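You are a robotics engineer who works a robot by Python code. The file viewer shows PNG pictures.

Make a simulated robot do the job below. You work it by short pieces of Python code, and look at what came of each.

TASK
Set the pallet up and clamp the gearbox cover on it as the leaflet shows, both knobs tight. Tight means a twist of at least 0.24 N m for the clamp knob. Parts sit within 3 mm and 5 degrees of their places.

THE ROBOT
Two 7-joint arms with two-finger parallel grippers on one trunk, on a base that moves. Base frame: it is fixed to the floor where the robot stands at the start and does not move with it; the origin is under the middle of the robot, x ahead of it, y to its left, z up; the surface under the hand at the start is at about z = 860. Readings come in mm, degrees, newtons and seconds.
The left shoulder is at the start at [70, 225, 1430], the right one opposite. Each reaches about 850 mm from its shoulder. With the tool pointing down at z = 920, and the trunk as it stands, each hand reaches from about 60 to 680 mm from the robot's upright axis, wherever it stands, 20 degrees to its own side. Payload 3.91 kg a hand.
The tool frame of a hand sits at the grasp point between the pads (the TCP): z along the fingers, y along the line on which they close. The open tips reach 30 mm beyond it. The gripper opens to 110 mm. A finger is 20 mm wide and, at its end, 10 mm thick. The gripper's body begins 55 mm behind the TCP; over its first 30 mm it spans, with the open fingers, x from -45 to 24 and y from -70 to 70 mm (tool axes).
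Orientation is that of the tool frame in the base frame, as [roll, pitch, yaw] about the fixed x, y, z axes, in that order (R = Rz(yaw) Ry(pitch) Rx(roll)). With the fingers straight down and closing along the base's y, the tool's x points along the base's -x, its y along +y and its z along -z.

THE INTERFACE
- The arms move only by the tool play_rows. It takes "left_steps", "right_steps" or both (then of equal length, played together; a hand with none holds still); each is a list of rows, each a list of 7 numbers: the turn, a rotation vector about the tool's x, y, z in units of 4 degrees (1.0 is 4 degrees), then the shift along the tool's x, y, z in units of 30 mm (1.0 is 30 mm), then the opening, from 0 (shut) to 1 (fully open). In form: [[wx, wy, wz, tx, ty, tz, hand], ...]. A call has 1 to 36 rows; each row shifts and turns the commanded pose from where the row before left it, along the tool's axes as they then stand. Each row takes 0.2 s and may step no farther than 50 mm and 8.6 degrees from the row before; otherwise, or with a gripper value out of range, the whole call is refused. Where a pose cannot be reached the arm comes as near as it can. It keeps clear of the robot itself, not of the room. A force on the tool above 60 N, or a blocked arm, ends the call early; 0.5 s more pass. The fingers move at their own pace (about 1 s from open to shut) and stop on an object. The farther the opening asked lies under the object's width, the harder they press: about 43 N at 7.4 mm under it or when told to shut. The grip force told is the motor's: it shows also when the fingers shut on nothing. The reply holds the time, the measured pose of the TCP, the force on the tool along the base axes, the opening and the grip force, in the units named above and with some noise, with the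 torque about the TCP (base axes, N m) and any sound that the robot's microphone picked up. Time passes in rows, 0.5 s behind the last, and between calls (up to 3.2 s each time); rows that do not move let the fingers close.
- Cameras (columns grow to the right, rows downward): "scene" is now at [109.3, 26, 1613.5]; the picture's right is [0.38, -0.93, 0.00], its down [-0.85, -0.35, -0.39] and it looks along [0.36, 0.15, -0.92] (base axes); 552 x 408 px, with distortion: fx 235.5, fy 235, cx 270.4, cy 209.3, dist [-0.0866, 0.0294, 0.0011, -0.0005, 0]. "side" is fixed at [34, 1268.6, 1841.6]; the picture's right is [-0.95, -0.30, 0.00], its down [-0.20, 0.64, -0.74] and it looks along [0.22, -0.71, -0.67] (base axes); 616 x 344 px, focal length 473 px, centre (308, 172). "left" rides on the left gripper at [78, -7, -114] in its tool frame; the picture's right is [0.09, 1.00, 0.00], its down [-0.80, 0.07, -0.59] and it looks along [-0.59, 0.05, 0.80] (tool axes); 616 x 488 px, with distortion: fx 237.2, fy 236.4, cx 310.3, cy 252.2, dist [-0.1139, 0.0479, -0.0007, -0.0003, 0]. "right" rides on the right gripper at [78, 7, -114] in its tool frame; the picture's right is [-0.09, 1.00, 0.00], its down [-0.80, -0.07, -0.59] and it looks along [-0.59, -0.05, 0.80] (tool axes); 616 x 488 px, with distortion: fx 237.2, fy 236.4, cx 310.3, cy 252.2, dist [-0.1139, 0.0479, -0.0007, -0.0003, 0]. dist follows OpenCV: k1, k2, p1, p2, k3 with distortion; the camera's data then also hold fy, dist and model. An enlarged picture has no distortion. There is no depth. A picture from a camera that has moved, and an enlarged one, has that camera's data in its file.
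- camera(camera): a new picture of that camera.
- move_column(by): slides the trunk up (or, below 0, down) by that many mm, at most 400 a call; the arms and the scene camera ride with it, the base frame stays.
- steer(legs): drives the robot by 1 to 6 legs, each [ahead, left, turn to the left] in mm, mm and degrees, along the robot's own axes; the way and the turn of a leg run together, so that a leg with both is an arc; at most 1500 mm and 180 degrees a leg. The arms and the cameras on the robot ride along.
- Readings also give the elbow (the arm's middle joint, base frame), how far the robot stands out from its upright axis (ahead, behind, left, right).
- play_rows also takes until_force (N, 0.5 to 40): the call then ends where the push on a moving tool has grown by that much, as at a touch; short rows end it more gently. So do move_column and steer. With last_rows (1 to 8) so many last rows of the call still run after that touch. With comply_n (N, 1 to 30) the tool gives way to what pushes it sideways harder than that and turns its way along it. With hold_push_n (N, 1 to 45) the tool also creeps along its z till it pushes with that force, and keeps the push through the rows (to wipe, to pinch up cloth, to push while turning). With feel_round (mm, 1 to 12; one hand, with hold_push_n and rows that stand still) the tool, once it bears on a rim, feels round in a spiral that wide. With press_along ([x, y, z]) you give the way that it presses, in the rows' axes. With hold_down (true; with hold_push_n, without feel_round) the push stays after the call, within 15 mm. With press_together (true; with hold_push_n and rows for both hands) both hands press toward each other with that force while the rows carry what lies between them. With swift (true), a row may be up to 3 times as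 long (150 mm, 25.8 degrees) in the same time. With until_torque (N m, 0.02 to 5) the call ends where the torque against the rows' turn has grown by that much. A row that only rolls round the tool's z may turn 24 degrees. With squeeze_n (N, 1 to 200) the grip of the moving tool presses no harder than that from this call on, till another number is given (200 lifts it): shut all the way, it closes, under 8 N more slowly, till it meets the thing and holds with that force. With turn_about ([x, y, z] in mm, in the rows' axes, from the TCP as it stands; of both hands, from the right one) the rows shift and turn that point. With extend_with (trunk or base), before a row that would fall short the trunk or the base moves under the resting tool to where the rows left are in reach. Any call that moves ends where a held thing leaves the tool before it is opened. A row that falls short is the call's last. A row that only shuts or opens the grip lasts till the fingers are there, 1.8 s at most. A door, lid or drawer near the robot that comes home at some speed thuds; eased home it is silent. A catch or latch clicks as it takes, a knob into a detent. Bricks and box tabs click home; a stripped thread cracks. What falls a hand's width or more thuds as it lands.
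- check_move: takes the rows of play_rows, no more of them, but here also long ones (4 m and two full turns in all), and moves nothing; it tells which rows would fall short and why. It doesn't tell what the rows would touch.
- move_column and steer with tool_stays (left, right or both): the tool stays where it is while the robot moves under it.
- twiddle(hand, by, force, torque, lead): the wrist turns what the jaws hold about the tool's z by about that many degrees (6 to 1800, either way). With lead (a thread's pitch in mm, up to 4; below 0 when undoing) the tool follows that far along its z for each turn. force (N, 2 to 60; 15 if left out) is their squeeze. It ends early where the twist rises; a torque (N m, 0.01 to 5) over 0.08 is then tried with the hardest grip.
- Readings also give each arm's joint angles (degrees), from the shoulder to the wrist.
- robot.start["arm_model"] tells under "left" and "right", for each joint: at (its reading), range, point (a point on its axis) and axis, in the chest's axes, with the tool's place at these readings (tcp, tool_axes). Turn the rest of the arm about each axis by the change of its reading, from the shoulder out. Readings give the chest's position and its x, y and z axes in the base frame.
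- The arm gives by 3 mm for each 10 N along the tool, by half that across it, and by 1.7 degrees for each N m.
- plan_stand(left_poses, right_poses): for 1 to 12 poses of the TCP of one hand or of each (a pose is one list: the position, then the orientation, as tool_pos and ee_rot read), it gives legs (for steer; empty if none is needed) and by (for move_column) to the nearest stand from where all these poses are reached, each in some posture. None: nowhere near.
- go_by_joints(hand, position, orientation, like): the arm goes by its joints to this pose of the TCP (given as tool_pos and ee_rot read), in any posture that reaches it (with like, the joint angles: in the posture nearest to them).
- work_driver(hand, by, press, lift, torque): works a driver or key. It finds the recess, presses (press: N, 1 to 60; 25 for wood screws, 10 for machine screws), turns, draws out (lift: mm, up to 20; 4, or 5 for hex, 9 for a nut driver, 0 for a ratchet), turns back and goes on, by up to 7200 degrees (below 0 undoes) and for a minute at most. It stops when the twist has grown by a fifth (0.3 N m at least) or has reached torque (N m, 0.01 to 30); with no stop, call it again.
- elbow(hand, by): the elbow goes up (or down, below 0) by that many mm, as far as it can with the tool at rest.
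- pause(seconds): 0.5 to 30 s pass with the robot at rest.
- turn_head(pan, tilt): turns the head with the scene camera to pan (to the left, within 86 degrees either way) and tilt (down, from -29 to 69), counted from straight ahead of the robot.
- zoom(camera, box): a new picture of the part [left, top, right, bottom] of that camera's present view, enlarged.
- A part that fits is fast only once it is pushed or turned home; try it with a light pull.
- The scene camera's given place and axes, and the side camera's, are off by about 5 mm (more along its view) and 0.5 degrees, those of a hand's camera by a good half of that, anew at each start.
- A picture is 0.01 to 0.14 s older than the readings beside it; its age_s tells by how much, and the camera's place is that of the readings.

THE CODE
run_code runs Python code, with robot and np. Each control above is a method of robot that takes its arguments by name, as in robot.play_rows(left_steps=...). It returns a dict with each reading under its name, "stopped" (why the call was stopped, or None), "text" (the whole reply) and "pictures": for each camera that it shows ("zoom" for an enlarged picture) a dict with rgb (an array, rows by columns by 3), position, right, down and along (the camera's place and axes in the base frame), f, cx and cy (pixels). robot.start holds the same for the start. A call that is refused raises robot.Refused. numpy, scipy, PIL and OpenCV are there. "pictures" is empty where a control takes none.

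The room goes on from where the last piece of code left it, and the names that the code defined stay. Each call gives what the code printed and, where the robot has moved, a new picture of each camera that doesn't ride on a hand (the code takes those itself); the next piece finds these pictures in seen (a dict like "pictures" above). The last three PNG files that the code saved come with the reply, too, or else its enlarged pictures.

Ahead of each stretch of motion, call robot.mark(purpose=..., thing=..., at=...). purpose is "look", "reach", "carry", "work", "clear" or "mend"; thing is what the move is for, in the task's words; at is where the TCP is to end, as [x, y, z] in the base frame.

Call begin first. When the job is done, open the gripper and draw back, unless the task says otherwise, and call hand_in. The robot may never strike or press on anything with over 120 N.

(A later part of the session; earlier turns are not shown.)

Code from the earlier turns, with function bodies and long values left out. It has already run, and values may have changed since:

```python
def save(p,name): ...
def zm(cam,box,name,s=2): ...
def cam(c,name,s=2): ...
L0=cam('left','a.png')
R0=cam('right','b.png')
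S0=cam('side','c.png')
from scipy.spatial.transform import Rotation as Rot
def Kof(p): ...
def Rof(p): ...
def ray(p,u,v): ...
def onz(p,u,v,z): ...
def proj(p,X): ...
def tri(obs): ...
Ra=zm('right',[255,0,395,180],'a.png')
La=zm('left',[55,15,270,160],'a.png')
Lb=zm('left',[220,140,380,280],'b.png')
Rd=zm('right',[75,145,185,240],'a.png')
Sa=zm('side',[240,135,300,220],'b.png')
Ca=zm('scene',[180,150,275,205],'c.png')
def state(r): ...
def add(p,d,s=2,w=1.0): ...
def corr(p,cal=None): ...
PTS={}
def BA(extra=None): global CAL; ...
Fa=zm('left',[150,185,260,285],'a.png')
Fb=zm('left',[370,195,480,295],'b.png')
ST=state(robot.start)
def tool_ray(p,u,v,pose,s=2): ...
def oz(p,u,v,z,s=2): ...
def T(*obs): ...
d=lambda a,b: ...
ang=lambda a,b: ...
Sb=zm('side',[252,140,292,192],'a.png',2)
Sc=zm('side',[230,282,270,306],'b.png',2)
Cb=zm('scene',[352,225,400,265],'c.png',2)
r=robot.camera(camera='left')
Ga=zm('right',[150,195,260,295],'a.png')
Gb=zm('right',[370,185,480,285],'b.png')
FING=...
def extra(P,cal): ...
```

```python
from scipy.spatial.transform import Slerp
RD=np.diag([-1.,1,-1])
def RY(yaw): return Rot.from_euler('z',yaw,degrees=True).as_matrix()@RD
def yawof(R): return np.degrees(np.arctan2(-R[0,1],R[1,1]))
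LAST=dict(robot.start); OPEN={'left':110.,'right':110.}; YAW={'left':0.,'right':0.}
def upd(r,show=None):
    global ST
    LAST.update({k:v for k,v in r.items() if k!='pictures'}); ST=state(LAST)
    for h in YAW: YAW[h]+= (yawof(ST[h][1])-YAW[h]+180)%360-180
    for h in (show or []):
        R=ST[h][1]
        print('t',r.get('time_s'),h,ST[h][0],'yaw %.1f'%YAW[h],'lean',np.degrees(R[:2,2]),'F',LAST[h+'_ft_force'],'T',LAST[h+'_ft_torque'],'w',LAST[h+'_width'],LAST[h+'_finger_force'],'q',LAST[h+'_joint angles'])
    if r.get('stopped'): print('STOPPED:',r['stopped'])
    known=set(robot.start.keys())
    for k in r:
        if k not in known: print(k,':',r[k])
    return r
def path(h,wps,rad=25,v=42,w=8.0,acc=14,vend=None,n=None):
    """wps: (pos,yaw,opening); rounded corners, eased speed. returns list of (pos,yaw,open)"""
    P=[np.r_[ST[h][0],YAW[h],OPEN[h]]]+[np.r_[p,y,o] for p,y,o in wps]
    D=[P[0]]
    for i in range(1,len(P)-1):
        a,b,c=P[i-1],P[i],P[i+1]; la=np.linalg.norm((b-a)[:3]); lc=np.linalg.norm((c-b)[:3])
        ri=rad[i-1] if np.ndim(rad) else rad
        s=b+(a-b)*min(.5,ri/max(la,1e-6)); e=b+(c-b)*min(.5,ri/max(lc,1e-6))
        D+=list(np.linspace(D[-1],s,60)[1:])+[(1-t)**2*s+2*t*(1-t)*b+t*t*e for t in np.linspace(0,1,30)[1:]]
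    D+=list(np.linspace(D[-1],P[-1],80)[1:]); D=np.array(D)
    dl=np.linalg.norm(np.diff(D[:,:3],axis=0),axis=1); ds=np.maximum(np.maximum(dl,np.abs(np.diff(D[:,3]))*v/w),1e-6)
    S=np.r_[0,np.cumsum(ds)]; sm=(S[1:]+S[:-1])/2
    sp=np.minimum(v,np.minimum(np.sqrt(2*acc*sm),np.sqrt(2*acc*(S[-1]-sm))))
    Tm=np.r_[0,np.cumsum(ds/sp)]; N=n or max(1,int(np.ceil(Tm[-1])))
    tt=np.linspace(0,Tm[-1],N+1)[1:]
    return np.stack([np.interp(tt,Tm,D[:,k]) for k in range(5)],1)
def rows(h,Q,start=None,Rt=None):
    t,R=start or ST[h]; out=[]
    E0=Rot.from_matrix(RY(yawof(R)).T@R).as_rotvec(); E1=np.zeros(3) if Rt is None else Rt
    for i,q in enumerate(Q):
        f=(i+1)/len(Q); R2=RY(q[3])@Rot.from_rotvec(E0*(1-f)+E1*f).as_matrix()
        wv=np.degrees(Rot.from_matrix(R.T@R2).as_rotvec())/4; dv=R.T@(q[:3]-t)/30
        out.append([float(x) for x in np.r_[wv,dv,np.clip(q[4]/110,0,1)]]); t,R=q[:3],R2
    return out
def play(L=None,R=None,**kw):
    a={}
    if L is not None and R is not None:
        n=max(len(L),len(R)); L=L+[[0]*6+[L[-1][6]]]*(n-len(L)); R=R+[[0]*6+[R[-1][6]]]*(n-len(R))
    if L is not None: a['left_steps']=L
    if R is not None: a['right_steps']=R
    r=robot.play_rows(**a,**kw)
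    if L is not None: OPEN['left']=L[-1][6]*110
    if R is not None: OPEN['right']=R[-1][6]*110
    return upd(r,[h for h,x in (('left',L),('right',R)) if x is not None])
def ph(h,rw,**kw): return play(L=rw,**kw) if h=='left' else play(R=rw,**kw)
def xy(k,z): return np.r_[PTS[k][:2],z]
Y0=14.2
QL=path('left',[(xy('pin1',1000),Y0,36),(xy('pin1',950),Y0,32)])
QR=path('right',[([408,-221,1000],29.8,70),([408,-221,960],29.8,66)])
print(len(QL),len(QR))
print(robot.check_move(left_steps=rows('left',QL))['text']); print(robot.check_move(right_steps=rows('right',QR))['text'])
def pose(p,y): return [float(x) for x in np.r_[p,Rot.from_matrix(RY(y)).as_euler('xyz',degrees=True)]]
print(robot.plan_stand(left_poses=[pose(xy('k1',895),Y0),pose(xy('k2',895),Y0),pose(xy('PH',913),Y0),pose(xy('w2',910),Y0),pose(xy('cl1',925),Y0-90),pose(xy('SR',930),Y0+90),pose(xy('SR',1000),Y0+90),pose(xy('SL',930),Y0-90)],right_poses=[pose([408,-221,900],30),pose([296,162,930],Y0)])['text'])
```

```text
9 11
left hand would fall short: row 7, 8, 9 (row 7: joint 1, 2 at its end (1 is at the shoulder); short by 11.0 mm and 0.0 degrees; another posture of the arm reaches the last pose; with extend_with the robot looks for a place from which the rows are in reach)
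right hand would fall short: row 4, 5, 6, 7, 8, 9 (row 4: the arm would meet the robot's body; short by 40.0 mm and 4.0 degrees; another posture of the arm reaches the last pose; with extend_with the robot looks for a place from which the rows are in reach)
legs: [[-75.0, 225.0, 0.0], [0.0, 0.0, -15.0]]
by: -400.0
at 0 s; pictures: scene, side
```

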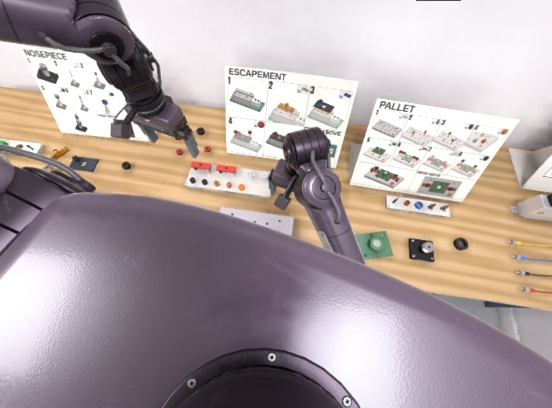

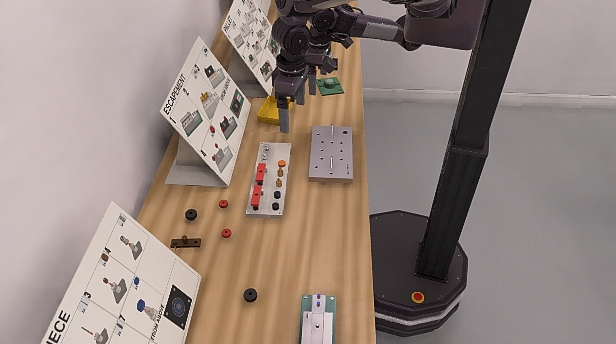

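```python
AM=robot.start['arm_model']
def rotm(a,th):
    K=np.array([[0,-a[2],a[1]],[a[2],0,-a[0]],[-a[1],a[0],0]]); return np.eye(3)+np.sin(th)*K+(1-np.cos(th))*K@K
AMD={h:{k:np.array(v,float) for k,v in AM[h].items()} for h in AM}
for h in AMD: AMD[h]['axis']/=np.linalg.norm(AMD[h]['axis'],axis=1)[:,None]
def FK(h,q,chest):
    m=AMD[h]; R=chest[1].copy(); t=chest[0].copy(); pts=[];ax=[]
    for i in range(7):
        pts.append(R@m['point'][i]+t); ax.append(R@m['axis'][i])
        Ri=rotm(m['axis'][i],np.radians(q[i]-m['at'][i])); t=t+R@(m['point'][i]-Ri@m['point'][i]); R=R@Ri
    return R@m['tcp']+t,R@m['tool_axes'].T,np.array(pts),np.array(ax)
def chest(dz=0,dx=0,dy=0,th=0): return (np.array(LAST['chest position'])+[dx,dy,dz],rotm([0,0,1],np.radians(th))@np.array(LAST['chest axes']).T)
def IK(h,p,Rt,q0,ch,it=60,center=0.0):
    q=np.array(q0,float); rg=AMD[h]['range']; mid=rg.mean(1); hw=(rg[:,1]-rg[:,0])/2
    for k in range(it):
        t,R,pts,ax=FK(h,q,ch); E=Rt@R.T; e=np.r_[p-t,300*Rot.from_matrix(E).as_rotvec()]
        if np.linalg.norm(e)<0.3 and (center==0 or k>it-5): break
        J=np.vstack([np.cross(ax,t-pts).T,300*ax.T]); Jp=J.T@np.linalg.inv(J@J.T+100*np.eye(6)); dq=np.degrees(Jp@e)
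        if center and k<it-8: 
            x=(q-mid)/hw; dq+=(np.eye(7)-np.linalg.pinv(J)@J)@(-center*x**5*100/hw)
        dq*=min(1,25/max(np.abs(dq).max(),1e-9)); q=np.clip(q+dq,rg[:,0],rg[:,1])
    return q,np.linalg.norm(e)
def marg(h,q): rg=AMD[h]['range']; return np.minimum(q-rg[:,0],rg[:,1]-q).min()
for h in AMD: print(FK(h,LAST[h+'_joint angles'],chest())[0]); print(FK(h,np.zeros(7),chest()))
def follow(h,q,ch,seq,pr=True):
    t,R,_,_=FK(h,q,ch); y=seq[0][2]+(yawof(R)-seq[0][2]+180)%360-180
    for nm,p,yy in seq:
        n=int(max(np.linalg.norm(p-t)/40,abs(yy-y)/10,1))+1; worst=0
        for f in np.linspace(0,1,n+1)[1:]:
            q,e=IK(h,t+(p-t)*f,RY(y+(yy-y)*f),q,ch,it=25,center=8); worst=max(worst,e)
        t,y=np.array(p),yy
        if pr: print('  ',nm,np.round(q),'err %.0f/%.0f'%(e,worst),'marg %.0f'%marg(h,q),'elb',np.round(FK(h,q,ch)[2][3]))
    return q
for dz in (-150,-220,-300):
    print(dz)
    follow('left',LAST['left_joint angles'],chest(dz),[('pin1',xy('pin1',908),Y0),('FR',xy('FR',914),Y0),('rest2',xy('rest2',908),Y0),('NL',xy('NL',914),Y0),('PH',xy('PH',914),Y0),('w2',xy('w2',910),Y0),('k1',xy('k1',895),Y0),('k2',xy('k2',895),Y0),('cl2',xy('cl2',925),Y0-90),('SL',xy('SL',930),Y0-90),('SR',xy('SR',930),Y0-90),('SR',xy('SR',930),Y0-270)])
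```

```text
[ 342.8   376.35 1181.52]
(array([ 70.59, 225.36, 580.99]), array([[-1., -0., -0.],
       [-0.,  1., -0.],
       [ 0., -0., -1.]]), array([[  70.7 ,  155.3 , 1430.9 ],
       [  70.71,  225.3 , 1430.86],
       [  70.63,  225.33, 1340.84],
       [  90.65,  225.4 , 1130.89],
       [  70.61,  225.37,  845.96],
       [  70.61,  225.35,  770.99],
       [  70.6 ,  225.37,  715.99]]), array([[-0., -1.,  0.],
       [ 1., -0., -0.],
       [ 0., -0.,  1.],
       [-0., -1.,  0.],
       [ 1., -0., -0.],
       [ 0., -1.,  0.],
       [ 0.,  0.,  1.]]))
[ 367.66   63.07 1083.41]
(array([  70.69, -224.66,  580.92]), array([[-1.,  0., -0.],
       [ 0.,  1.,  0.],
       [ 0.,  0., -1.]]), array([[  70.7 , -154.7 , 1430.85],
       [  70.71, -224.7 , 1430.9 ],
       [  70.64, -224.72, 1340.88],
       [  90.67, -224.8 , 1130.92],
       [  70.72, -224.74,  845.97],
       [  70.7 , -224.76,  770.92],
       [  70.68, -224.72,  715.92]]), array([[-0., -1.,  0.],
       [-1.,  0., -0.],
       [-0.,  0., -1.],
       [ 0., -1., -0.],
       [-1., -0., -0.],
       [ 0., -1., -0.],
       [-0.,  0., -1.]]))
-150
   pin1 [-60. 130.  27. 111. -47.   5. 156.] err 0/0 marg 6 elb [ 253.  449. 1365.]
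   FR [-66. 147.  52. 126. -59.  -6. 172.] err 132/132 marg 0 elb [ 313.  375. 1375.]
   rest2 [-43. 113.   7. 106. -49.   7. 133.] err 0/84 marg 23 elb [ 168.  500. 1356.]
   NL [-66. 135.  39. 141. -55. -17. 172.] err 95/95 marg 0 elb [ 280.  427. 1357.]
   PH [-66. 147.  64. 131. -71.  -9. 172.] err 230/230 marg 0 elb [ 313.  373. 1379.]
   w2 [-66. 147.  38.  96. -47.  13. 168.] err 50/194 marg 0 elb [ 313.  378. 1372.]
   k1 [-66. 147.   4.  47. -15.  50. 150.] err 173/173 marg 0 elb [ 308.  389. 1365.]
   k2 [-63. 114.  -7.  57. -25.  42. 113.] err 0/142 marg 3 elb [ 188.  499. 1319.]
   cl2 [-51. 126.  12.  98. -44.  16.  49.] err 0/0 marg 15 elb [ 221.  467. 1379.]
   SL [-54. 129.  23. 140. -49. -11.  86.] err 0/0 marg 4 elb [ 239.  453. 1381.]
   SR [-66. 147.  53. 128. -56.  -4. 113.] err 97/97 marg 0 elb [ 313.  375. 1376.]
   SR [-66. 147.  53. 128. -56.  -4. -67.] err 97/97 marg 0 elb [ 313.  375. 1376.]
-220
   pin1 [-47. 127.  26. 116. -55.  11. 157.] err 0/0 marg 15 elb [ 221.  458. 1327.]
   FR [-66. 143.  62. 131. -69.   2. 172.] err 123/123 marg 0 elb [ 303.  391. 1304.]
   rest2 [-23. 115.  -2. 111. -57.  12. 133.] err 0/77 marg 27 elb [ 138.  498. 1318.]
   NL [-64. 126.  53. 144. -69.  -5. 172.] err 92/92 marg 0 elb [ 246.  459. 1282.]
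   PH [-66. 147.  73. 135. -75.   1. 172.] err 204/204 marg 0 elb [ 312.  373. 1312.]
   w2 [-64. 145.  46. 100. -59.  16. 165.] err 0/172 marg 2 elb [ 305.  386. 1309.]
   k1 [-66. 147.   6.  48. -26.  54. 142.] err 84/84 marg 0 elb [ 309.  387. 1295.]
   k2 [-42. 114. -13.  60. -43.  41. 100.] err 0/43 marg 24 elb [ 163.  502. 1285.]
   cl2 [-37. 125.   9. 102. -53.  21.  47.] err 0/0 marg 22 elb [ 190.  470. 1339.]
   SL [-36. 125.  24. 144. -58.   2.  90.] err 29/29 marg 0 elb [ 189.  467. 1345.]
   SR [-66. 147.  65. 132. -66.   5. 115.] err 39/39 marg 0 elb [ 313.  373. 1309.]
   SR [-66. 147.  65. 132. -66.   5. -65.] err 39/39 marg 0 elb [ 313.  373. 1309.]
-300
   pin1 [-32. 128.  25. 119. -63.  21. 157.] err 0/0 marg 15 elb [ 187.  456. 1284.]
   FR [-64. 138.  74. 134. -78.  15. 172.] err 122/122 marg 0 elb [ 286.  410. 1229.]
   rest2 [ -8. 122.  -7. 114. -62.  23. 134.] err 0/87 marg 22 elb [ 114.  480. 1285.]
   NL [-44. 122.  59. 144. -74.  18. 172.] err 103/103 marg 0 elb [ 198.  471. 1247.]
   PH [-66. 147.  85. 138. -80.  15. 172.] err 204/217 marg 0 elb [ 311.  372. 1236.]
   w2 [-54. 144.  47. 102. -65.  24. 165.] err 0/177 marg 3 elb [ 282.  388. 1270.]
   k1 [-66. 147.   9.  46. -44.  58. 128.] err 4/4 marg 0 elb [ 310.  386. 1216.]
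   k2 [-27. 119. -22.  63. -51.  46.  95.] err 0/0 marg 28 elb [ 152.  490. 1247.]
   cl2 [-23. 129.   6. 103. -60.  29.  46.] err 0/0 marg 18 elb [ 164.  458. 1296.]
   SL [-12. 124.  25. 144. -64.  23.  91.] err 60/60 marg 0 elb [ 125.  471. 1296.]
   SR [-52. 147.  68. 135. -66.  22. 118.] err 20/41 marg 0 elb [ 281.  373. 1286.]
   SR [-52. 147.  68. 135. -65.  22. -62.] err 20/20 marg 0 elb [ 281.  373. 1287.]
at 0 s; pictures: none, as the robot has not moved
```

```python
seqL=[('pin1 up',xy('pin1',960),Y0),('pin1',xy('pin1',908),Y0),('FR',xy('FR',914),Y0),('rest2',xy('rest2',908),Y0),('NLup',xy('NL',990),Y0),('NL',xy('NL',914),Y0),('PHup',xy('PH',990),Y0),('PH',xy('PH',914),Y0),('w2',xy('w2',910),Y0),('k1',xy('k1',895),Y0),('k2',xy('k2',895),Y0),('cl2',xy('cl2',925),Y0-90),('SL',xy('SL',930),Y0-90),('cl1',xy('cl1',925),Y0+90),('SR',xy('SR',930),Y0-90),('SR',xy('SR',930),Y0+90)]
for dz in (0,-100,-150,-200):
    print(dz)
    q,e=IK('left',xy('pin1',960),RY(Y0),[0,25,0,90,-20,-80,0],chest(dz),center=8)
    follow('left',q,chest(dz),seqL)
    q,e=IK('right',np.array([408,-221,960.]),RY(30),[0,25,0,90,-20,-80,0],chest(dz),center=8)
    follow('right',q,chest(dz),[('cov',np.array([408,-221,900.]),30),('up',np.array([296,162,990.]),Y0),('pl',np.array([296,162,935.]),Y0)])
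zm('side',[250,0,520,150],'a.png');
```

```text
0
   pin1 up [ -5.  -1.  14. 102.   0. -96.   0.] err 0/0 marg 19 elb [  64.  224. 1130.]
   pin1 [ -5.  -1.  14.  93.   1. -88.  -1.] err 0/0 marg 22 elb [  65.  224. 1130.]
   FR [-17.   6. -22. 106.  15. -87.  22.] err 0/0 marg 28 elb [  -0.  252. 1140.]
   rest2 [ -0.  -0.  35.  88.  -3. -88. -18.] err 0/0 marg 23 elb [  85.  236. 1131.]
   NLup [-33.  17. -21. 130.  36. -94.   4.] err 0/0 marg 14 elb [ -72.  308. 1179.]
   NL [-34.   3. -15. 117.  37. -81.  -8.] err 0/0 marg 26 elb [ -82.  238. 1172.]
   PHup [  -8.   20.  -52.  119.   36. -100.   33.] err 0/0 marg 15 elb [  43.  316. 1145.]
   PH [-15.  13. -44. 107.  34. -87.  26.] err 0/0 marg 28 elb [   6.  278. 1142.]
   w2 [  9.  -1.  -3.  78.  13. -87.   5.] err 0/0 marg 22 elb [ 138.  218. 1138.]
   k1 [ 40.  23.  23.  27.  -1. -72. -15.] err 43/43 marg 25 elb [ 261.  348. 1233.]
   k2 [ 30.  43.  49.  14.  -1. -65. -46.] err 0/39 marg 12 elb [ 188.  440. 1256.]
   cl2 [  9.   8.  35.  77. -46. -89. -66.] err 0/0 marg 26 elb [ 135.  279. 1142.]
   SL [-32.  -4.  11. 118. -34. -85. -54.] err 0/0 marg 19 elb [ -69.  209. 1165.]
   cl1 [  9.   1.   9.  81.  44. -89.  51.] err 0/0 marg 24 elb [ 136.  235. 1138.]
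   SR [-17.   8. -26. 109.  -9. -90. -39.] err 0/0 marg 25 elb [   3.  261. 1140.]
   SR [-11.  11. -40. 106.  46. -91. 100.] err 0/0 marg 24 elb [  27.  267. 1136.]
   cov [ -7.   1.   2.  94. -16. -87. -16.] err 0/0 marg 24 elb [  52. -229. 1131.]
   up [  8. -11. -63.  85.  14. -99.  35.] err 0/0 marg 12 elb [ 121. -149. 1144.]
   pl [  6. -12. -61.  77.  10. -90.  37.] err 0/0 marg 11 elb [ 113. -147. 1144.]
-100
   pin1 up [  -2.    5.    8.  114.   15. -113.   -7.] err 0/0 marg 2 elb [  79.  257. 1032.]
   pin1 [  -4.    4.    7.  108.   20. -105.  -11.] err 0/0 marg 10 elb [  67.  250. 1031.]
   FR [ -12.   14.  -29.  121.   26. -104.   20.] err 0/0 marg 11 elb [  25.  291. 1041.]
   rest2 [  -2.    6.   26.  102.   26. -105.  -37.] err 0/0 marg 10 elb [  78.  266. 1033.]
   NLup [ -28.   26.  -21.  144.   31. -112.   16.] err 6/6 marg 0 elb [ -42.  349. 1081.]
   NL [-31.  22. -23. 134.  39. -98.   6.] err 0/0 marg 10 elb [ -61.  330. 1081.]
   PHup [  -4.   19.  -48.  133.   20. -115.   46.] err 13/13 marg 0 elb [  62.  308. 1042.]
   PH [ -11.   19.  -46.  124.   22. -103.   42.] err 0/0 marg 12 elb [  30.  309. 1045.]
   w2 [  10.    3.   -9.   93.   20. -103.    2.] err 0/0 marg 12 elb [ 144.  239. 1040.]
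   k1 [ 51.  24.  19.  25.   5. -79. -21.] err 0/0 marg 23 elb [ 293.  351. 1173.]
   k2 [ 21.  33.  56.  51.  -5. -89. -42.] err 0/0 marg 26 elb [ 166.  404. 1109.]
   cl2 [  12.    1.   37.   95.  -22. -106.  -91.] err 0/0 marg 9 elb [ 146.  244. 1040.]
   SL [ -33.   10.   -6.  134.   25. -102.  -90.] err 0/0 marg 10 elb [ -73.  275. 1071.]
   cl1 [   7.    9.    5.   97.   31. -107.   68.] err 0/0 marg 8 elb [ 124.  276. 1039.]
   SR [ -12.   12.  -34.  123.   11. -106.  -51.] err 0/0 marg 9 elb [  24.  278. 1039.]
   SR [  -5.   19.  -44.  122.   34. -108.  118.] err 0/0 marg 7 elb [  60.  311. 1043.]
   cov [  -7.    4.   -6.  110.   14. -103.  -38.] err 0/0 marg 12 elb [  55. -243. 1031.]
   up [  14.  -13.  -65.   96.   18. -115.   34.] err 0/0 marg 0 elb [ 150. -139. 1054.]
   pl [  11.  -12.  -64.   91.   18. -106.   34.] err 0/0 marg 9 elb [ 134. -147. 1047.]
-150
   pin1 up [   2.    5.   10.  118.    9. -115.   -4.] err 39/39 marg 0 elb [100. 255. 983.]
   pin1 [  -2.    5.    8.  114.   14. -113.   -7.] err 0/11 marg 2 elb [ 78. 255. 982.]
   FR [ -10.   14.  -27.  127.   19. -113.   26.] err 0/0 marg 2 elb [ 36. 288. 989.]
   rest2 [  -1.    8.   27.  108.   20. -113.  -31.] err 0/0 marg 2 elb [ 84. 276. 985.]
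   NLup [ -27.   17.  -14.  144.   16. -115.   21.] err 43/43 marg 0 elb [ -42.  308. 1015.]
   NL [ -32.   21.  -18.  142.   26. -106.   16.] err 0/20 marg 2 elb [ -63.  326. 1031.]
   PHup [  -4.   11.  -42.  138.    9. -115.   50.] err 77/77 marg 0 elb [ 64. 269. 984.]
   PH [ -11.   16.  -43.  130.   11. -112.   48.] err 0/25 marg 3 elb [ 31. 295. 991.]
   w2 [  13.    4.   -8.   99.   17. -111.    6.] err 0/0 marg 4 elb [155. 245. 993.]
   k1 [ 47.  23.  20.  39.   6. -90. -21.] err 0/0 marg 25 elb [ 284.  347. 1108.]
   k2 [ 21.  33.  55.  59.  -2. -97. -45.] err 0/0 marg 18 elb [ 168.  403. 1059.]
   cl2 [  12.    4.   32.  101.   -8. -113. -100.] err 0/0 marg 2 elb [150. 256. 993.]
   SL [ -30.   13.   -6.  141.   24. -111.  -87.] err 0/4 marg 3 elb [ -60.  292. 1018.]
   cl1 [   8.   10.    8.  103.   21. -115.   76.] err 0/8 marg 0 elb [133. 280. 992.]
   SR [  -9.   12.  -34.  129.   11. -115.  -50.] err 3/5 marg 0 elb [ 42. 275. 986.]
   SR [  -4.   17.  -41.  128.   24. -115.  124.] err 8/8 marg 0 elb [ 67. 302. 990.]
   cov [  -4.    6.   -6.  116.   14. -111.  -37.] err 0/8 marg 4 elb [  68. -252.  982.]
   up [  16.  -17.  -62.  100.   12. -115.   39.] err 43/44 marg 0 elb [ 156. -122. 1011.]
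   pl [  13.  -13.  -64.   96.   15. -114.   36.] err 0/17 marg 1 elb [ 144. -139. 1002.]
-200
   pin1 up [   8.    5.   12.  122.    5. -115.   -2.] err 98/98 marg 0 elb [131. 255. 938.]
   pin1 [   2.    5.   10.  118.    8. -115.   -3.] err 36/66 marg 0 elb [ 99. 253. 933.]
   FR [  -8.    9.  -24.  132.   10. -115.   31.] err 44/44 marg 0 elb [ 49. 265. 934.]
   rest2 [   4.    7.   31.  113.    8. -115.  -25.] err 33/42 marg 0 elb [107. 272. 936.]
   NLup [ -20.   10.  -11.  144.    8. -115.   23.] err 92/103 marg 0 elb [-11. 275. 946.]
   NL [ -30.   17.  -14.  144.   16. -115.   20.] err 29/52 marg 0 elb [-56. 307. 971.]
   PHup [   2.    3.  -41.  142.    5. -115.   52.] err 162/162 marg 0 elb [ 98. 230. 932.]
   PH [  -8.   12.  -41.  135.    7. -115.   51.] err 40/95 marg 0 elb [ 44. 275. 936.]
   w2 [  16.    3.   -6.  103.   10. -115.   11.] err 22/44 marg 0 elb [170. 240. 948.]
   k1 [ 47.  23.  20.  47.   2. -98. -18.] err 0/17 marg 17 elb [ 283.  349. 1058.]
   k2 [  22.   34.   56.   64.   -5. -105.  -43.] err 0/0 marg 10 elb [ 172.  408. 1014.]
   cl2 [  15.    7.   29.  105.   -2. -115. -104.] err 36/36 marg 0 elb [163. 273. 949.]
   SL [ -26.    9.   -2.  144.   14. -115.  -83.] err 31/63 marg 0 elb [-41. 272. 955.]
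   cl1 [  12.    8.   12.  108.    9. -115.   83.] err 42/64 marg 0 elb [153. 270. 945.]
   SR [  -5.    7.  -32.  134.    6. -115.  -48.] err 64/64 marg 0 elb [ 61. 253. 932.]
   SR [  -3.   11.  -35.  133.   12. -115.  130.] err 66/66 marg 0 elb [ 73. 270. 934.]
   cov [  -1.    5.   -5.  121.   10. -115.  -34.] err 29/80 marg 0 elb [  87. -249.  932.]
   up [  19.  -21.  -60.  102.   10. -115.   40.] err 90/97 marg 0 elb [ 168. -101.  975.]
   pl [  15.  -16.  -62.   99.   11. -115.   39.] err 38/64 marg 0 elb [ 153. -123.  960.]
at 0 s; pictures: a.png
```

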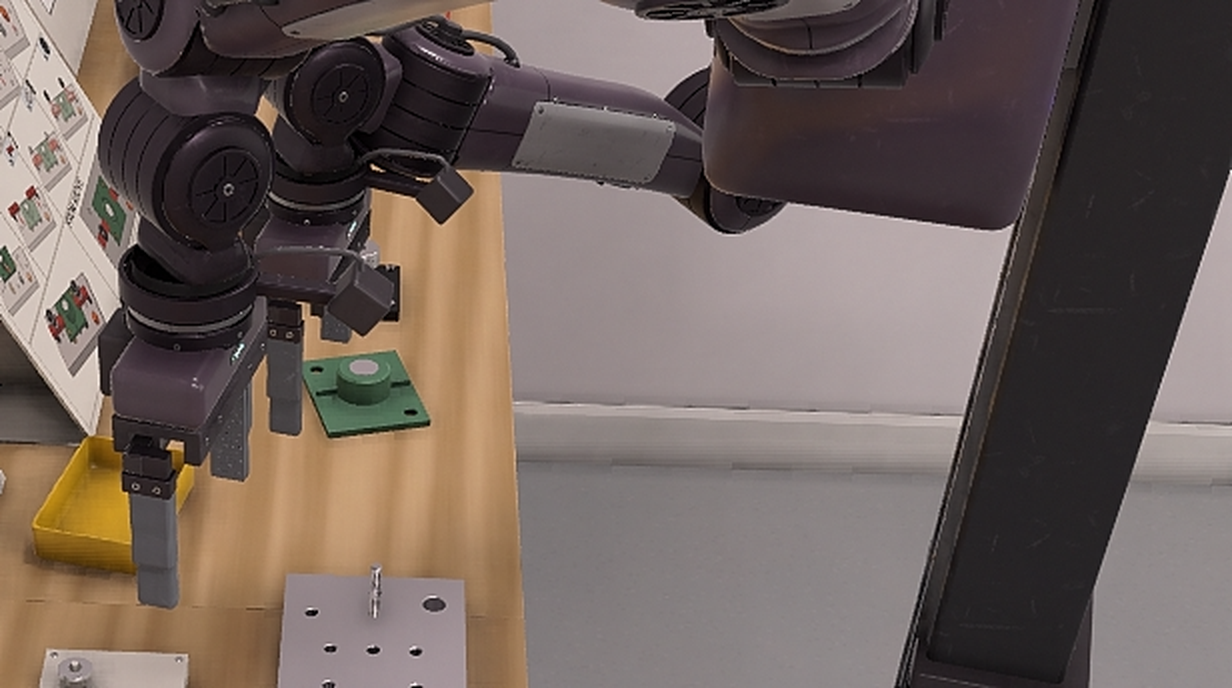

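```python
def sim(h,p,y,q0):
    q1,e=IK(h,np.array(p,float),RY(y),q0,chest()); print(h,np.round(q1),e)
    qs=np.array(LAST[h+'_joint angles'])
    for f in np.linspace(0,1,11):
        t,R,pts,_=FK(h,qs+(q1-qs)*f,chest()); print('  ',np.round(t),R[:,2],np.round(pts[5]),np.round(pts[3]))
    return q1
qL=sim('left',xy('pin1',975),Y0,[-5,12,2,102,15,-96,-5])
qR=sim('right',[408,-221,970],29.8,[-7,10,-8,100,5,-95,-20])
for via in ([440,-60,1040],[470,-60,1030]):
    QR=path('right',[(via,15,80),([408,-221,970],29.8,66)],rad=100)
    print(robot.check_move(right_steps=rows('right',QR))['text'])
print('leaflet corner',oz(Lb,678,694,862))
```

```text
left [ -5.   2.   9. 103.  15. -99. -10.] 0.014694512145715741
   [ 343.  376. 1182.] [ 0. -0. -1.] [ 342.  376. 1372.] [ 106.  490. 1569.]
   [ 410.  348. 1172.] [ 0.28 -0.12 -0.95] [ 358.  371. 1353.] [ 100.  513. 1513.]
   [ 472.  331. 1180.] [ 0.52 -0.18 -0.83] [ 372.  365. 1338.] [  93.  524. 1454.]
   [ 522.  332. 1196.] [ 0.72 -0.15 -0.68] [ 386.  361. 1324.] [  87.  523. 1394.]
   [ 557.  352. 1207.] [ 0.84 -0.03 -0.55] [ 398.  359. 1311.] [  81.  510. 1335.]
   [ 572.  384. 1204.] [ 0.87  0.14 -0.48] [ 407.  358. 1295.] [  76.  485. 1280.]
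   [ 566.  416. 1179.] [ 0.8   0.31 -0.51] [ 414.  357. 1277.] [  71.  450. 1231.]
   [ 543.  433. 1134.] [ 0.66  0.42 -0.63] [ 418.  354. 1254.] [  68.  406. 1190.]
   [ 506.  424. 1076.] [ 0.45  0.41 -0.79] [ 419.  347. 1227.] [  65.  354. 1159.]
   [ 460.  383. 1018.] [ 0.22  0.26 -0.94] [ 418.  333. 1196.] [  64.  297. 1139.]
   [413. 310. 975.] [ 0.  0. -1.] [ 413.  310. 1165.] [  64.  237. 1131.]
right [ -8.   0.  -1. 106.   1. -98. -30.] 0.21013942779376396
   [ 368.   63. 1083.] [ 0.  0. -1.] [ 367.   63. 1273.] [ 136. -179. 1141.]
   [ 381.   43. 1073.] [-0.01  0.02 -1.  ] [ 382.   39. 1263.] [ 128. -184. 1139.]
   [ 392.   21. 1063.] [-0.01  0.04 -1.  ] [ 395.   14. 1252.] [ 120. -188. 1137.]
   [ 402.   -3. 1051.] [-0.02  0.05 -1.  ] [ 405.  -12. 1241.] [ 112. -193. 1135.]
   [ 410.  -29. 1039.] [-0.02  0.06 -1.  ] [ 413.  -40. 1229.] [ 103. -197. 1133.]
   [ 415.  -58. 1027.] [-0.02  0.06 -1.  ] [ 418.  -69. 1216.] [  94. -202. 1132.]
   [ 419.  -87. 1014.] [-0.01  0.06 -1.  ] [ 421.  -98. 1204.] [  86. -207. 1131.]
   [ 420. -119. 1002.] [-0.01  0.05 -1.  ] [ 422. -128. 1192.] [  77. -212. 1131.]
   [ 418. -152.  991.] [-0.01  0.04 -1.  ] [ 420. -159. 1181.] [  67. -216. 1130.]
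   [ 415. -186.  980.] [-0.    0.02 -1.  ] [ 415. -190. 1170.] [  58. -221. 1131.]
   [ 408. -221.  970.] [ 0. -0. -1.] [ 408. -221. 1160.] [  49. -226. 1131.]
right hand would fall short: row 4, 5, 6, 7, 8, 9, 10, 11 (row 4: the arm would meet the robot's body; short by 38.0 mm and 4.0 degrees; another posture of the arm reaches the last pose; with extend_with the robot looks for a place from which the rows are in reach)
right hand would fall short: row 4, 5, 6, 7, 8, 9, 10 (row 4: the arm would meet the robot's body; short by 38.0 mm and 3.0 degrees; another posture of the arm reaches the last pose; with extend_with the robot looks for a place from which the rows are in reach)
leaflet corner [548.44 391.   862.  ]
at 0 s; pictures: scene, side
```

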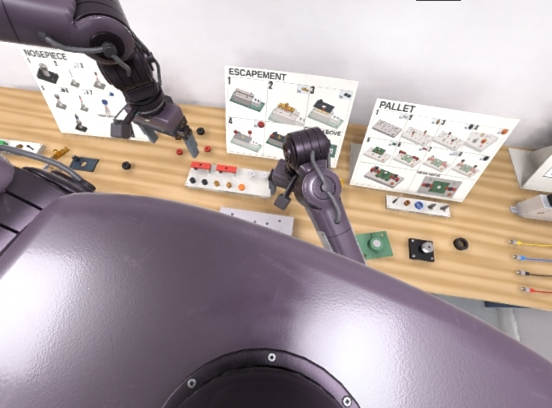

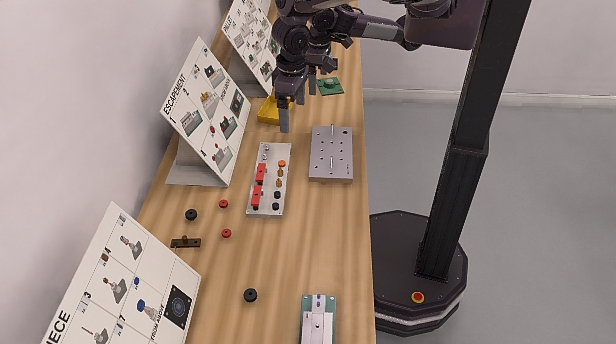

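```python
CEN=(PTS['NL']+PTS['FR'])/2
for y in (Y0,):
    QR=path('right',[(np.r_[CEN[:2],990],y,66),(np.r_[CEN[:2],932],y,66)],rad=20)
    print(robot.check_move(right_steps=rows('right',QR))['text'])
print(robot.plan_stand(right_poses=[pose([408,-221,900],30),pose([296,162,930],Y0),pose([296,162,985],Y0)])['text'])
print(robot.plan_stand(left_poses=[pose([408,-221,900],30)])['text'])
print(robot.plan_stand(left_poses=[pose(xy('k2',895),Y0),pose(xy('PH',913),Y0),pose(xy('PH',980),Y0),pose(xy('NL',913),Y0),pose(xy('NL',980),Y0),pose(xy('w2',910),Y0),pose(xy('cl1',925),Y0-90),pose(xy('SR',930),Y0+90),pose(xy('SR',1000),Y0+90),pose(xy('SL',930),Y0-90)])['text'])
for j3 in (-60,-70,-80,-90,-100):
    q,e=IK('right',np.r_[CEN[:2],935],RY(Y0),[15,0,j3,80,40,-90,35],chest()); print(np.round(q),e,FK('right',q,chest())[2][3])
top=T((S0,399,73),(dict(seen['scene'],cam='scene'),226*2,66*2)); print(top)
```

```text
right hand would fall short: row 4, 5 (row 4: the arm would meet the robot's body; short by 30.0 mm and 3.0 degrees; the last pose is in reach with the trunk moved by -50.0 mm; with extend_with the robot looks for a place from which the rows are in reach)
legs: [[0.0, 0.0, 15.0]]
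by: 0.0
legs: [[0.0, 0.0, -15.0]]
by: -300.0
legs: []
by: -500.0
[  6. -13. -63.  75.  27. -90.  23.] 0.019439658245079164 [ 111.87 -139.47 1145.54]
[  6. -13. -63.  75.  27. -90.  22.] 0.005202036998601353 [ 111.87 -139.38 1145.57]
[  6. -13. -63.  75.  28. -90.  22.] 0.007231989930700286 [ 111.85 -139.11 1145.64]
[  6. -13. -64.  75.  28. -90.  22.] 0.03253598731224887 [ 111.81 -138.77 1145.74]
[  6. -13. -64.  75.  29. -90.  21.] 0.24155171747219695 [ 111.85 -138.68 1145.77]
(array([ 576.56,  325.6 , 1268.37]), [37.63, 37.63])
at 0 s; pictures: scene, side
```

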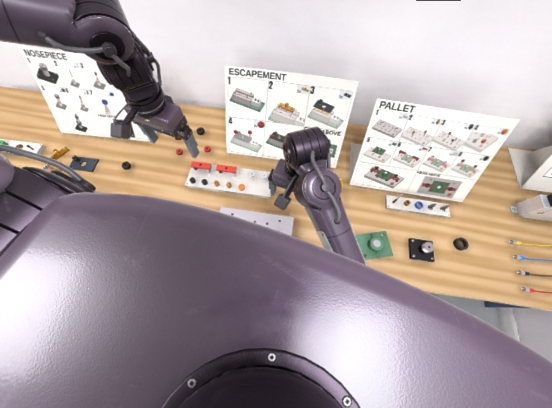

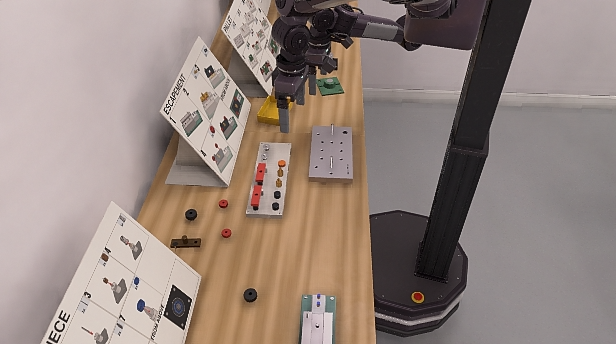

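```python
print(T((S0,320,222),(dict(seen['scene'],cam='scene'),226*2,66*2)))
import time
def ps(h,*poses):
    t0=time.time(); r=robot.plan_stand(**{h+'_poses':[pose(p,y) for p,y in poses]}); return r['text'].replace('\n',' ')+' (%.1fs)'%(time.time()-t0)
for nm,p,y in seqL+[('SRup',xy('SR',1000),Y0+90),('SRup',xy('SR',1000),Y0-90),('SLup',xy('SL',1000),Y0-90),('SLup',xy('SL',990),Y0),('SRup',xy('SR',990),Y0)]:
    print(nm,p,y,ps('left',(p,y)))
```

```text
(array([ 693.19,  422.07, 1121.73]), [0.46, 0.46])
pin1 up [413.16 309.67 960.  ] 14.2 legs: [] by: 0.0 (0.3s)
pin1 [413.16 309.67 908.  ] 14.2 legs: [] by: 0.0 (0.3s)
FR [335.08 130.58 914.  ] 14.2 legs: [[0.0, -75.0, 0.0]] by: 0.0 (0.4s)
rest2 [380.4  440.05 908.  ] 14.2 legs: [] by: 0.0 (0.4s)
NLup [257.46 193.27 990.  ] 14.2 legs: [] by: 0.0 (0.3s)
NL [257.46 193.27 914.  ] 14.2 legs: [] by: 0.0 (0.4s)
PHup [277.64  59.64 990.  ] 14.2 legs: [[0.0, -75.0, 0.0]] by: 0.0 (0.4s)
PH [277.64  59.64 914.  ] 14.2 legs: [] by: 0.0 (0.4s)
w2 [494.65 212.08 910.  ] 14.2 legs: [] by: -100.0 (0.4s)
k1 [592.66 531.35 895.  ] 14.2 legs: [[0.0, 225.0, 0.0]] by: -300.0 (0.4s)
k2 [341.16 717.83 895.  ] 14.2 legs: [[0.0, 225.0, 0.0]] by: 0.0 (0.3s)
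cl2 [438.48 433.27 925.  ] -75.8 legs: [] by: 0.0 (0.4s)
SL [276.74 239.19 930.  ] -75.8 legs: [] by: 0.0 (0.3s)
cl1 [461.75 341.46 925.  ] 104.2 legs: [] by: 0.0 (0.3s)
SR [315.78  84.45 930.  ] -75.8 legs: [[0.0, -75.0, 0.0]] by: 0.0 (0.3s)
SR [315.78  84.45 930.  ] 104.2 legs: [[0.0, -75.0, 0.0]] by: 0.0 (0.3s)
SRup [ 315.78   84.45 1000.  ] 104.2 legs: [[0.0, -75.0, 0.0]] by: 0.0 (0.3s)
SRup [ 315.78   84.45 1000.  ] -75.8 legs: [[0.0, -75.0, 0.0]] by: 0.0 (0.3s)
SLup [ 276.74  239.19 1000.  ] -75.8 legs: [] by: 0.0 (0.3s)
SLup [276.74 239.19 990.  ] 14.2 legs: [] by: 0.0 (0.2s)
SRup [315.78  84.45 990.  ] 14.2 legs: [[0.0, -75.0, 0.0]] by: 0.0 (0.3s)
at 0 s; pictures: scene, side
```

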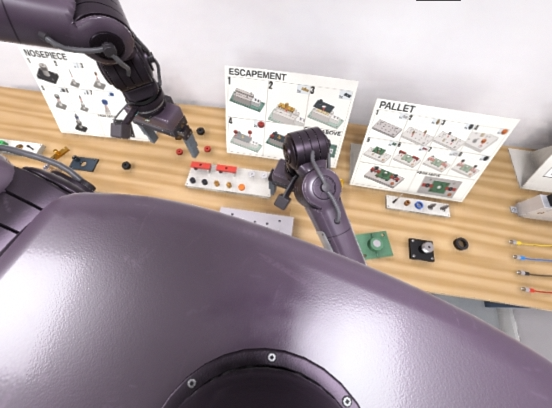

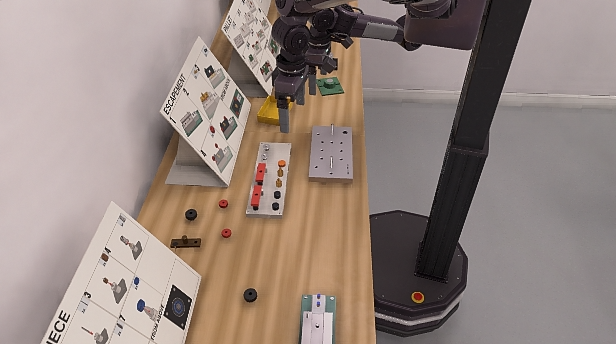

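```python
def gj(h,p,y,like):
    P=pose(p,y); return upd(robot.go_by_joints(hand=h,position=P[:3],orientation=P[3:],like=[float(x) for x in like]),[h])
robot.mark(purpose='reach',thing='gearbox cover',at=[408,-221,955])
r=gj('right',[408,-221,955],29.8,[-8,10,-10,102,12,-95,-28])
print(r['text'])
for nm,p,y in seqL+[('SRup',xy('SR',1000),Y0+90),('SRup',xy('SR',1000),Y0-90),('SLup',xy('SL',1000),Y0-90),('SLup',xy('SL',990),Y0),('SRup',xy('SR',990),Y0)]:
    print(nm,p,y,ps('left',(p,y)))
```

```text
t 2.8 right [ 408.6 -221.7  955.1] yaw 30.0 lean [-0.09 -0.05] F [-0.1, -0.6, -0.3] T [0.04, 0.02, 0.01] w 110.1 0.0 q [-8.5, 1.0, -2.3, 104.2, 6.1, -95.6, -33.6]
time_s: 2.8
left_tool_pos: [344.9, 377.5, 1179.6]
left_ee_rot: [-179.8, -0.1, -179.9]
left_ft_force: [0.0, 0.3, -0.2]
left_ft_torque: [0.01, 0.01, -0.04]
left_width: 109.9
left_finger_force: 0.1
left_joint angles: [-6.6, 118.5, -6.4, 127.6, -61.8, 14.3, 131.3]
left_elbow: [108.3, 490.6, 1569.0]
right_tool_pos: [408.6, -221.7, 955.1]
right_ee_rot: [180.0, -0.1, -150.0]
right_ft_force: [-0.1, -0.6, -0.3]
right_ft_torque: [0.04, 0.02, 0.01]
right_width: 110.1
right_finger_force: 0.0
right_joint angles: [-8.5, 1.0, -2.3, 104.2, 6.1, -95.6, -33.6]
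right_elbow: [45.7, -224.7, 1134.9]
trunk travel left (down, up): [-925.0, 15.0]
robot x, y, heading: [1.1, 4.4, 0.1]
stands out: [457.0, 265.0, 572.0, 287.0]
chest position: [3.7, 1.3, 1430.6]
chest axes: [[1.0, 0.0, -0.0025], [0.0, 1.0, -0.0012], [0.0025, 0.0012, 1.0]]
head pan, tilt: [22.3, 67.1]
pin1 up [413.16 309.67 960.  ] 14.2 legs: [] by: 0.0 (0.3s)
pin1 [413.16 309.67 908.  ] 14.2 legs: [] by: 0.0 (0.3s)
FR [335.08 130.58 914.  ] 14.2 legs: [] by: 0.0 (0.3s)
rest2 [380.4  440.05 908.  ] 14.2 legs: [] by: 0.0 (0.3s)
NLup [257.46 193.27 990.  ] 14.2 legs: [] by: 0.0 (0.3s)
NL [257.46 193.27 914.  ] 14.2 legs: [] by: 0.0 (0.3s)
PHup [277.64  59.64 990.  ] 14.2 legs: [] by: 0.0 (0.3s)
PH [277.64  59.64 914.  ] 14.2 legs: [] by: 0.0 (0.3s)
w2 [494.65 212.08 910.  ] 14.2 legs: [] by: -100.0 (0.3s)
k1 [592.66 531.35 895.  ] 14.2 legs: [[0.0, 225.0, 0.0]] by: -300.0 (0.5s)
k2 [341.16 717.83 895.  ] 14.2 legs: [[0.0, 225.0, 0.0]] by: 0.0 (0.3s)
cl2 [438.48 433.27 925.  ] -75.8 legs: [] by: 0.0 (0.3s)
SL [276.74 239.19 930.  ] -75.8 legs: [] by: 0.0 (0.3s)
cl1 [461.75 341.46 925.  ] 104.2 legs: [] by: 0.0 (0.4s)
SR [315.78  84.45 930.  ] -75.8 legs: [] by: 0.0 (0.3s)
SR [315.78  84.45 930.  ] 104.2 legs: [] by: 0.0 (0.3s)
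SRup [ 315.78   84.45 1000.  ] 104.2 legs: [] by: 0.0 (0.4s)
SRup [ 315.78   84.45 1000.  ] -75.8 legs: [] by: 0.0 (0.3s)
SLup [ 276.74  239.19 1000.  ] -75.8 legs: [] by: 0.0 (0.3s)
SLup [276.74 239.19 990.  ] 14.2 legs: [] by: 0.0 (0.3s)
SRup [315.78  84.45 990.  ] 14.2 legs: [] by: 0.0 (0.3s)
at 3 s; pictures: scene, side
```

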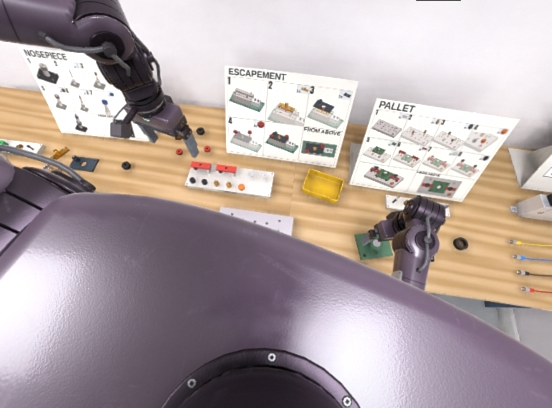

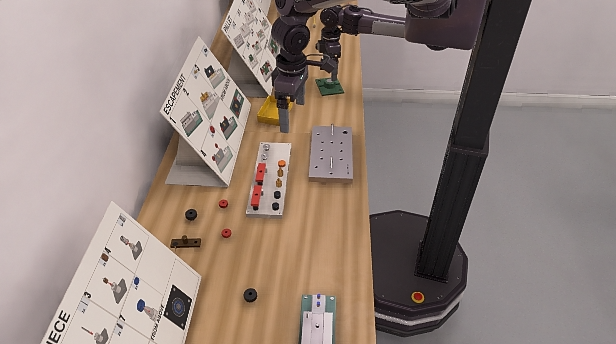

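```python
robot.mark(purpose='reach',thing='locating pin',at=[float(x) for x in xy('pin1',965)])
try:
    r=gj('left',xy('pin1',965),Y0,[-5,12,2,102,15,-96,-5])
    cam('left','a.png')
except robot.Refused as e: print('refused',e)
```

```text
refused it found no way there; nothing moved
at 3 s; pictures: scene, side
```

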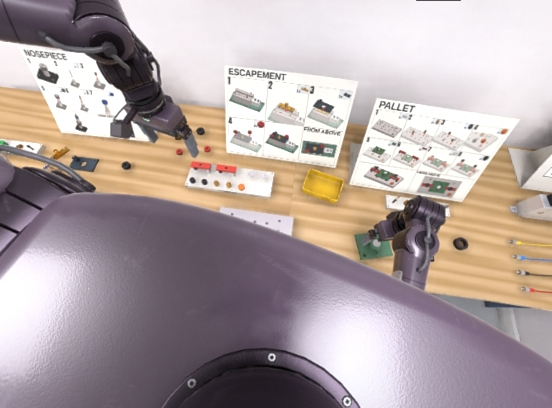

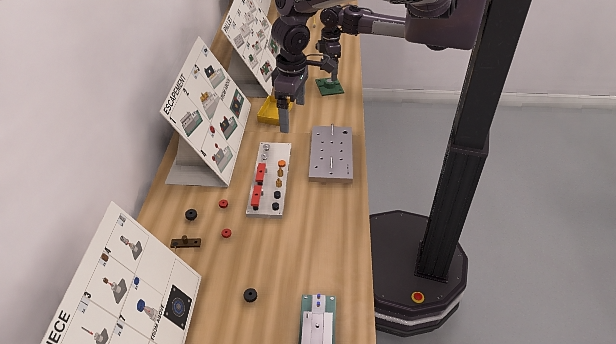

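```python
def dev(h,p,y,q0):
    q1,e=IK(h,np.array(p,float),RY(y),q0,chest()); qs=np.array(LAST[h+'_joint angles']); a=FK(h,qs,chest())[0]; b=np.array(p,float); m=0
    for f in np.linspace(0,1,21):
        t=FK(h,qs+(q1-qs)*f,chest())[0]; s=np.clip((t-a)@(b-a)/((b-a)@(b-a)),0,1); m=max(m,np.linalg.norm(t-a-s*(b-a)))
    return np.round(q1),round(e,1),round(m)
for z in (950,965,990):
  for j5 in (-80,-60,-40,-20,0,20,40):
    print(z,dev('left',xy('pin1',z),Y0,[-5,2,14-j5/4,102,j5,-96,-j5]))
```

```text
950 (array([   9.,   -8.,   37.,   89.,  -83., -101.,   60.]), np.float64(0.0), 183)
950 (array([  4.,  -6.,  31.,  93., -64., -98.,  47.]), np.float64(0.3), 184)
950 (array([ -1.,  -5.,  26.,  97., -43., -96.,  32.]), np.float64(0.1), 192)
950 (array([ -4.,  -3.,  20.,  99., -22., -95.,  16.]), np.float64(0.0), 203)
950 (array([ -5.,  -1.,  14., 100.,   0., -95.,  -0.]), np.float64(0.0), 218)
950 (array([ -5.,   1.,   8.,  99.,  22., -95., -16.]), np.float64(0.0), 236)
950 (array([ -3.,   4.,   2.,  97.,  44., -96., -32.]), np.float64(0.0), 256)
965 (array([  11.,  -12.,   42.,   92.,  -82., -106.,   56.]), np.float64(0.0), 193)
965 (array([   5.,   -9.,   34.,   96.,  -65., -101.,   45.]), np.float64(0.3), 189)
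965 (array([  0.,  -7.,  27.,  99., -44., -99.,  30.]), np.float64(0.1), 194)
965 (array([ -3.,  -4.,  21., 101., -22., -97.,  15.]), np.float64(0.0), 203)
965 (array([ -5.,  -1.,  14., 102.,   0., -97.,  -0.]), np.float64(0.0), 217)
965 (array([ -5.,   2.,   7., 101.,  23., -97., -15.]), np.float64(0.0), 233)
965 (array([ -3.,   6.,   1.,  99.,  44., -99., -31.]), np.float64(0.0), 251)
990 (array([  14.,  -17.,   47.,   97.,  -80., -112.,   49.]), np.float64(0.0), 206)
990 (array([   8.,  -14.,   38.,  100.,  -65., -107.,   41.]), np.float64(0.0), 198)
990 (array([   2.,  -10.,   30.,  103.,  -44., -103.,   28.]), np.float64(0.1), 198)
990 (array([  -2.,   -6.,   22.,  105.,  -22., -102.,   14.]), np.float64(0.0), 204)
990 (array([  -4.,   -1.,   14.,  105.,    0., -101.,   -0.]), np.float64(0.0), 215)
990 (array([  -4.,    4.,    6.,  105.,   23., -102.,  -14.]), np.float64(0.0), 229)
990 (array([  -3.,   10.,   -1.,  103.,   45., -104.,  -28.]), np.float64(0.0), 246)
at 3 s; pictures: none, as the robot has not moved
```

```python
for j5 in (-50,-40,-30): print(dev('left',xy('pin2',955),Y0,[-2,-2,30,98,j5,-96,-j5*.7]))
q1=dev('left',xy('pin2',955),Y0,[-2,-2,30,98,-40,-96,28])[0]
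robot.mark(purpose='reach',thing='locating pin',at=[float(x) for x in xy('pin2',955)])
try:
    r=gj('left',xy('pin2',955),Y0,q1)
    cam('left','a.png')
except robot.Refused as e: print('refused',e)
```

```text
(array([  2.,  -5.,  36.,  96., -51., -97.,  30.]), np.float64(0.0), 209)
(array([  1.,  -5.,  33.,  97., -42., -97.,  23.]), np.float64(0.0), 212)
(array([ -1.,  -5.,  30.,  98., -33., -96.,  16.]), np.float64(0.0), 217)
refused it found no way there; nothing moved
at 3 s; pictures: scene, side
```

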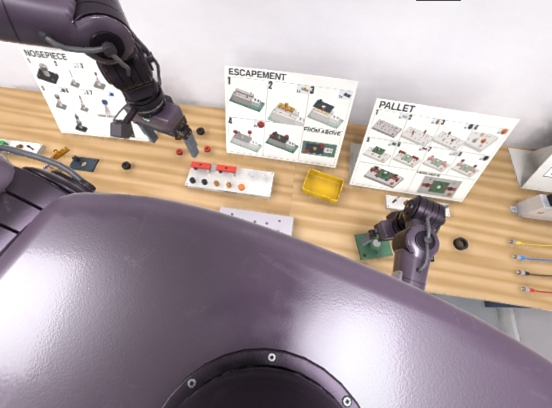

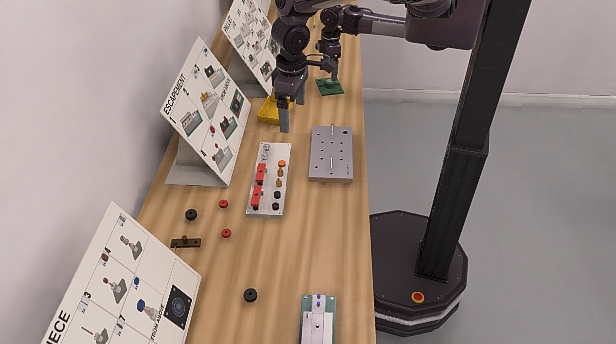

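```python
q1,e,m=dev('left',xy('pin1',955),Y0,[2,-6,29,95,-55,-97,40]); print(q1,m)
robot.mark(purpose='reach',thing='locating pin',at=[float(x) for x in xy('pin1',955)])
try:
    r=gj('left',xy('pin1',955),Y0,q1)
    cam('left','a.png')
except robot.Refused as e: print('refused',e)
```

```text
[  2.  -6.  30.  96. -55. -98.  40.] 188
t 8.2 left [412.9 309.4 955.2] yaw 14.2 lean [-0.1  -0.02] F [0.6, -0.1, -0.5] T [0.0, -0.02, 0.03] w 109.9 0.0 q [1.2, -6.7, 29.1, 97.0, -53.4, -97.9, 38.1]
at 8 s; pictures: scene, side, a.png
```

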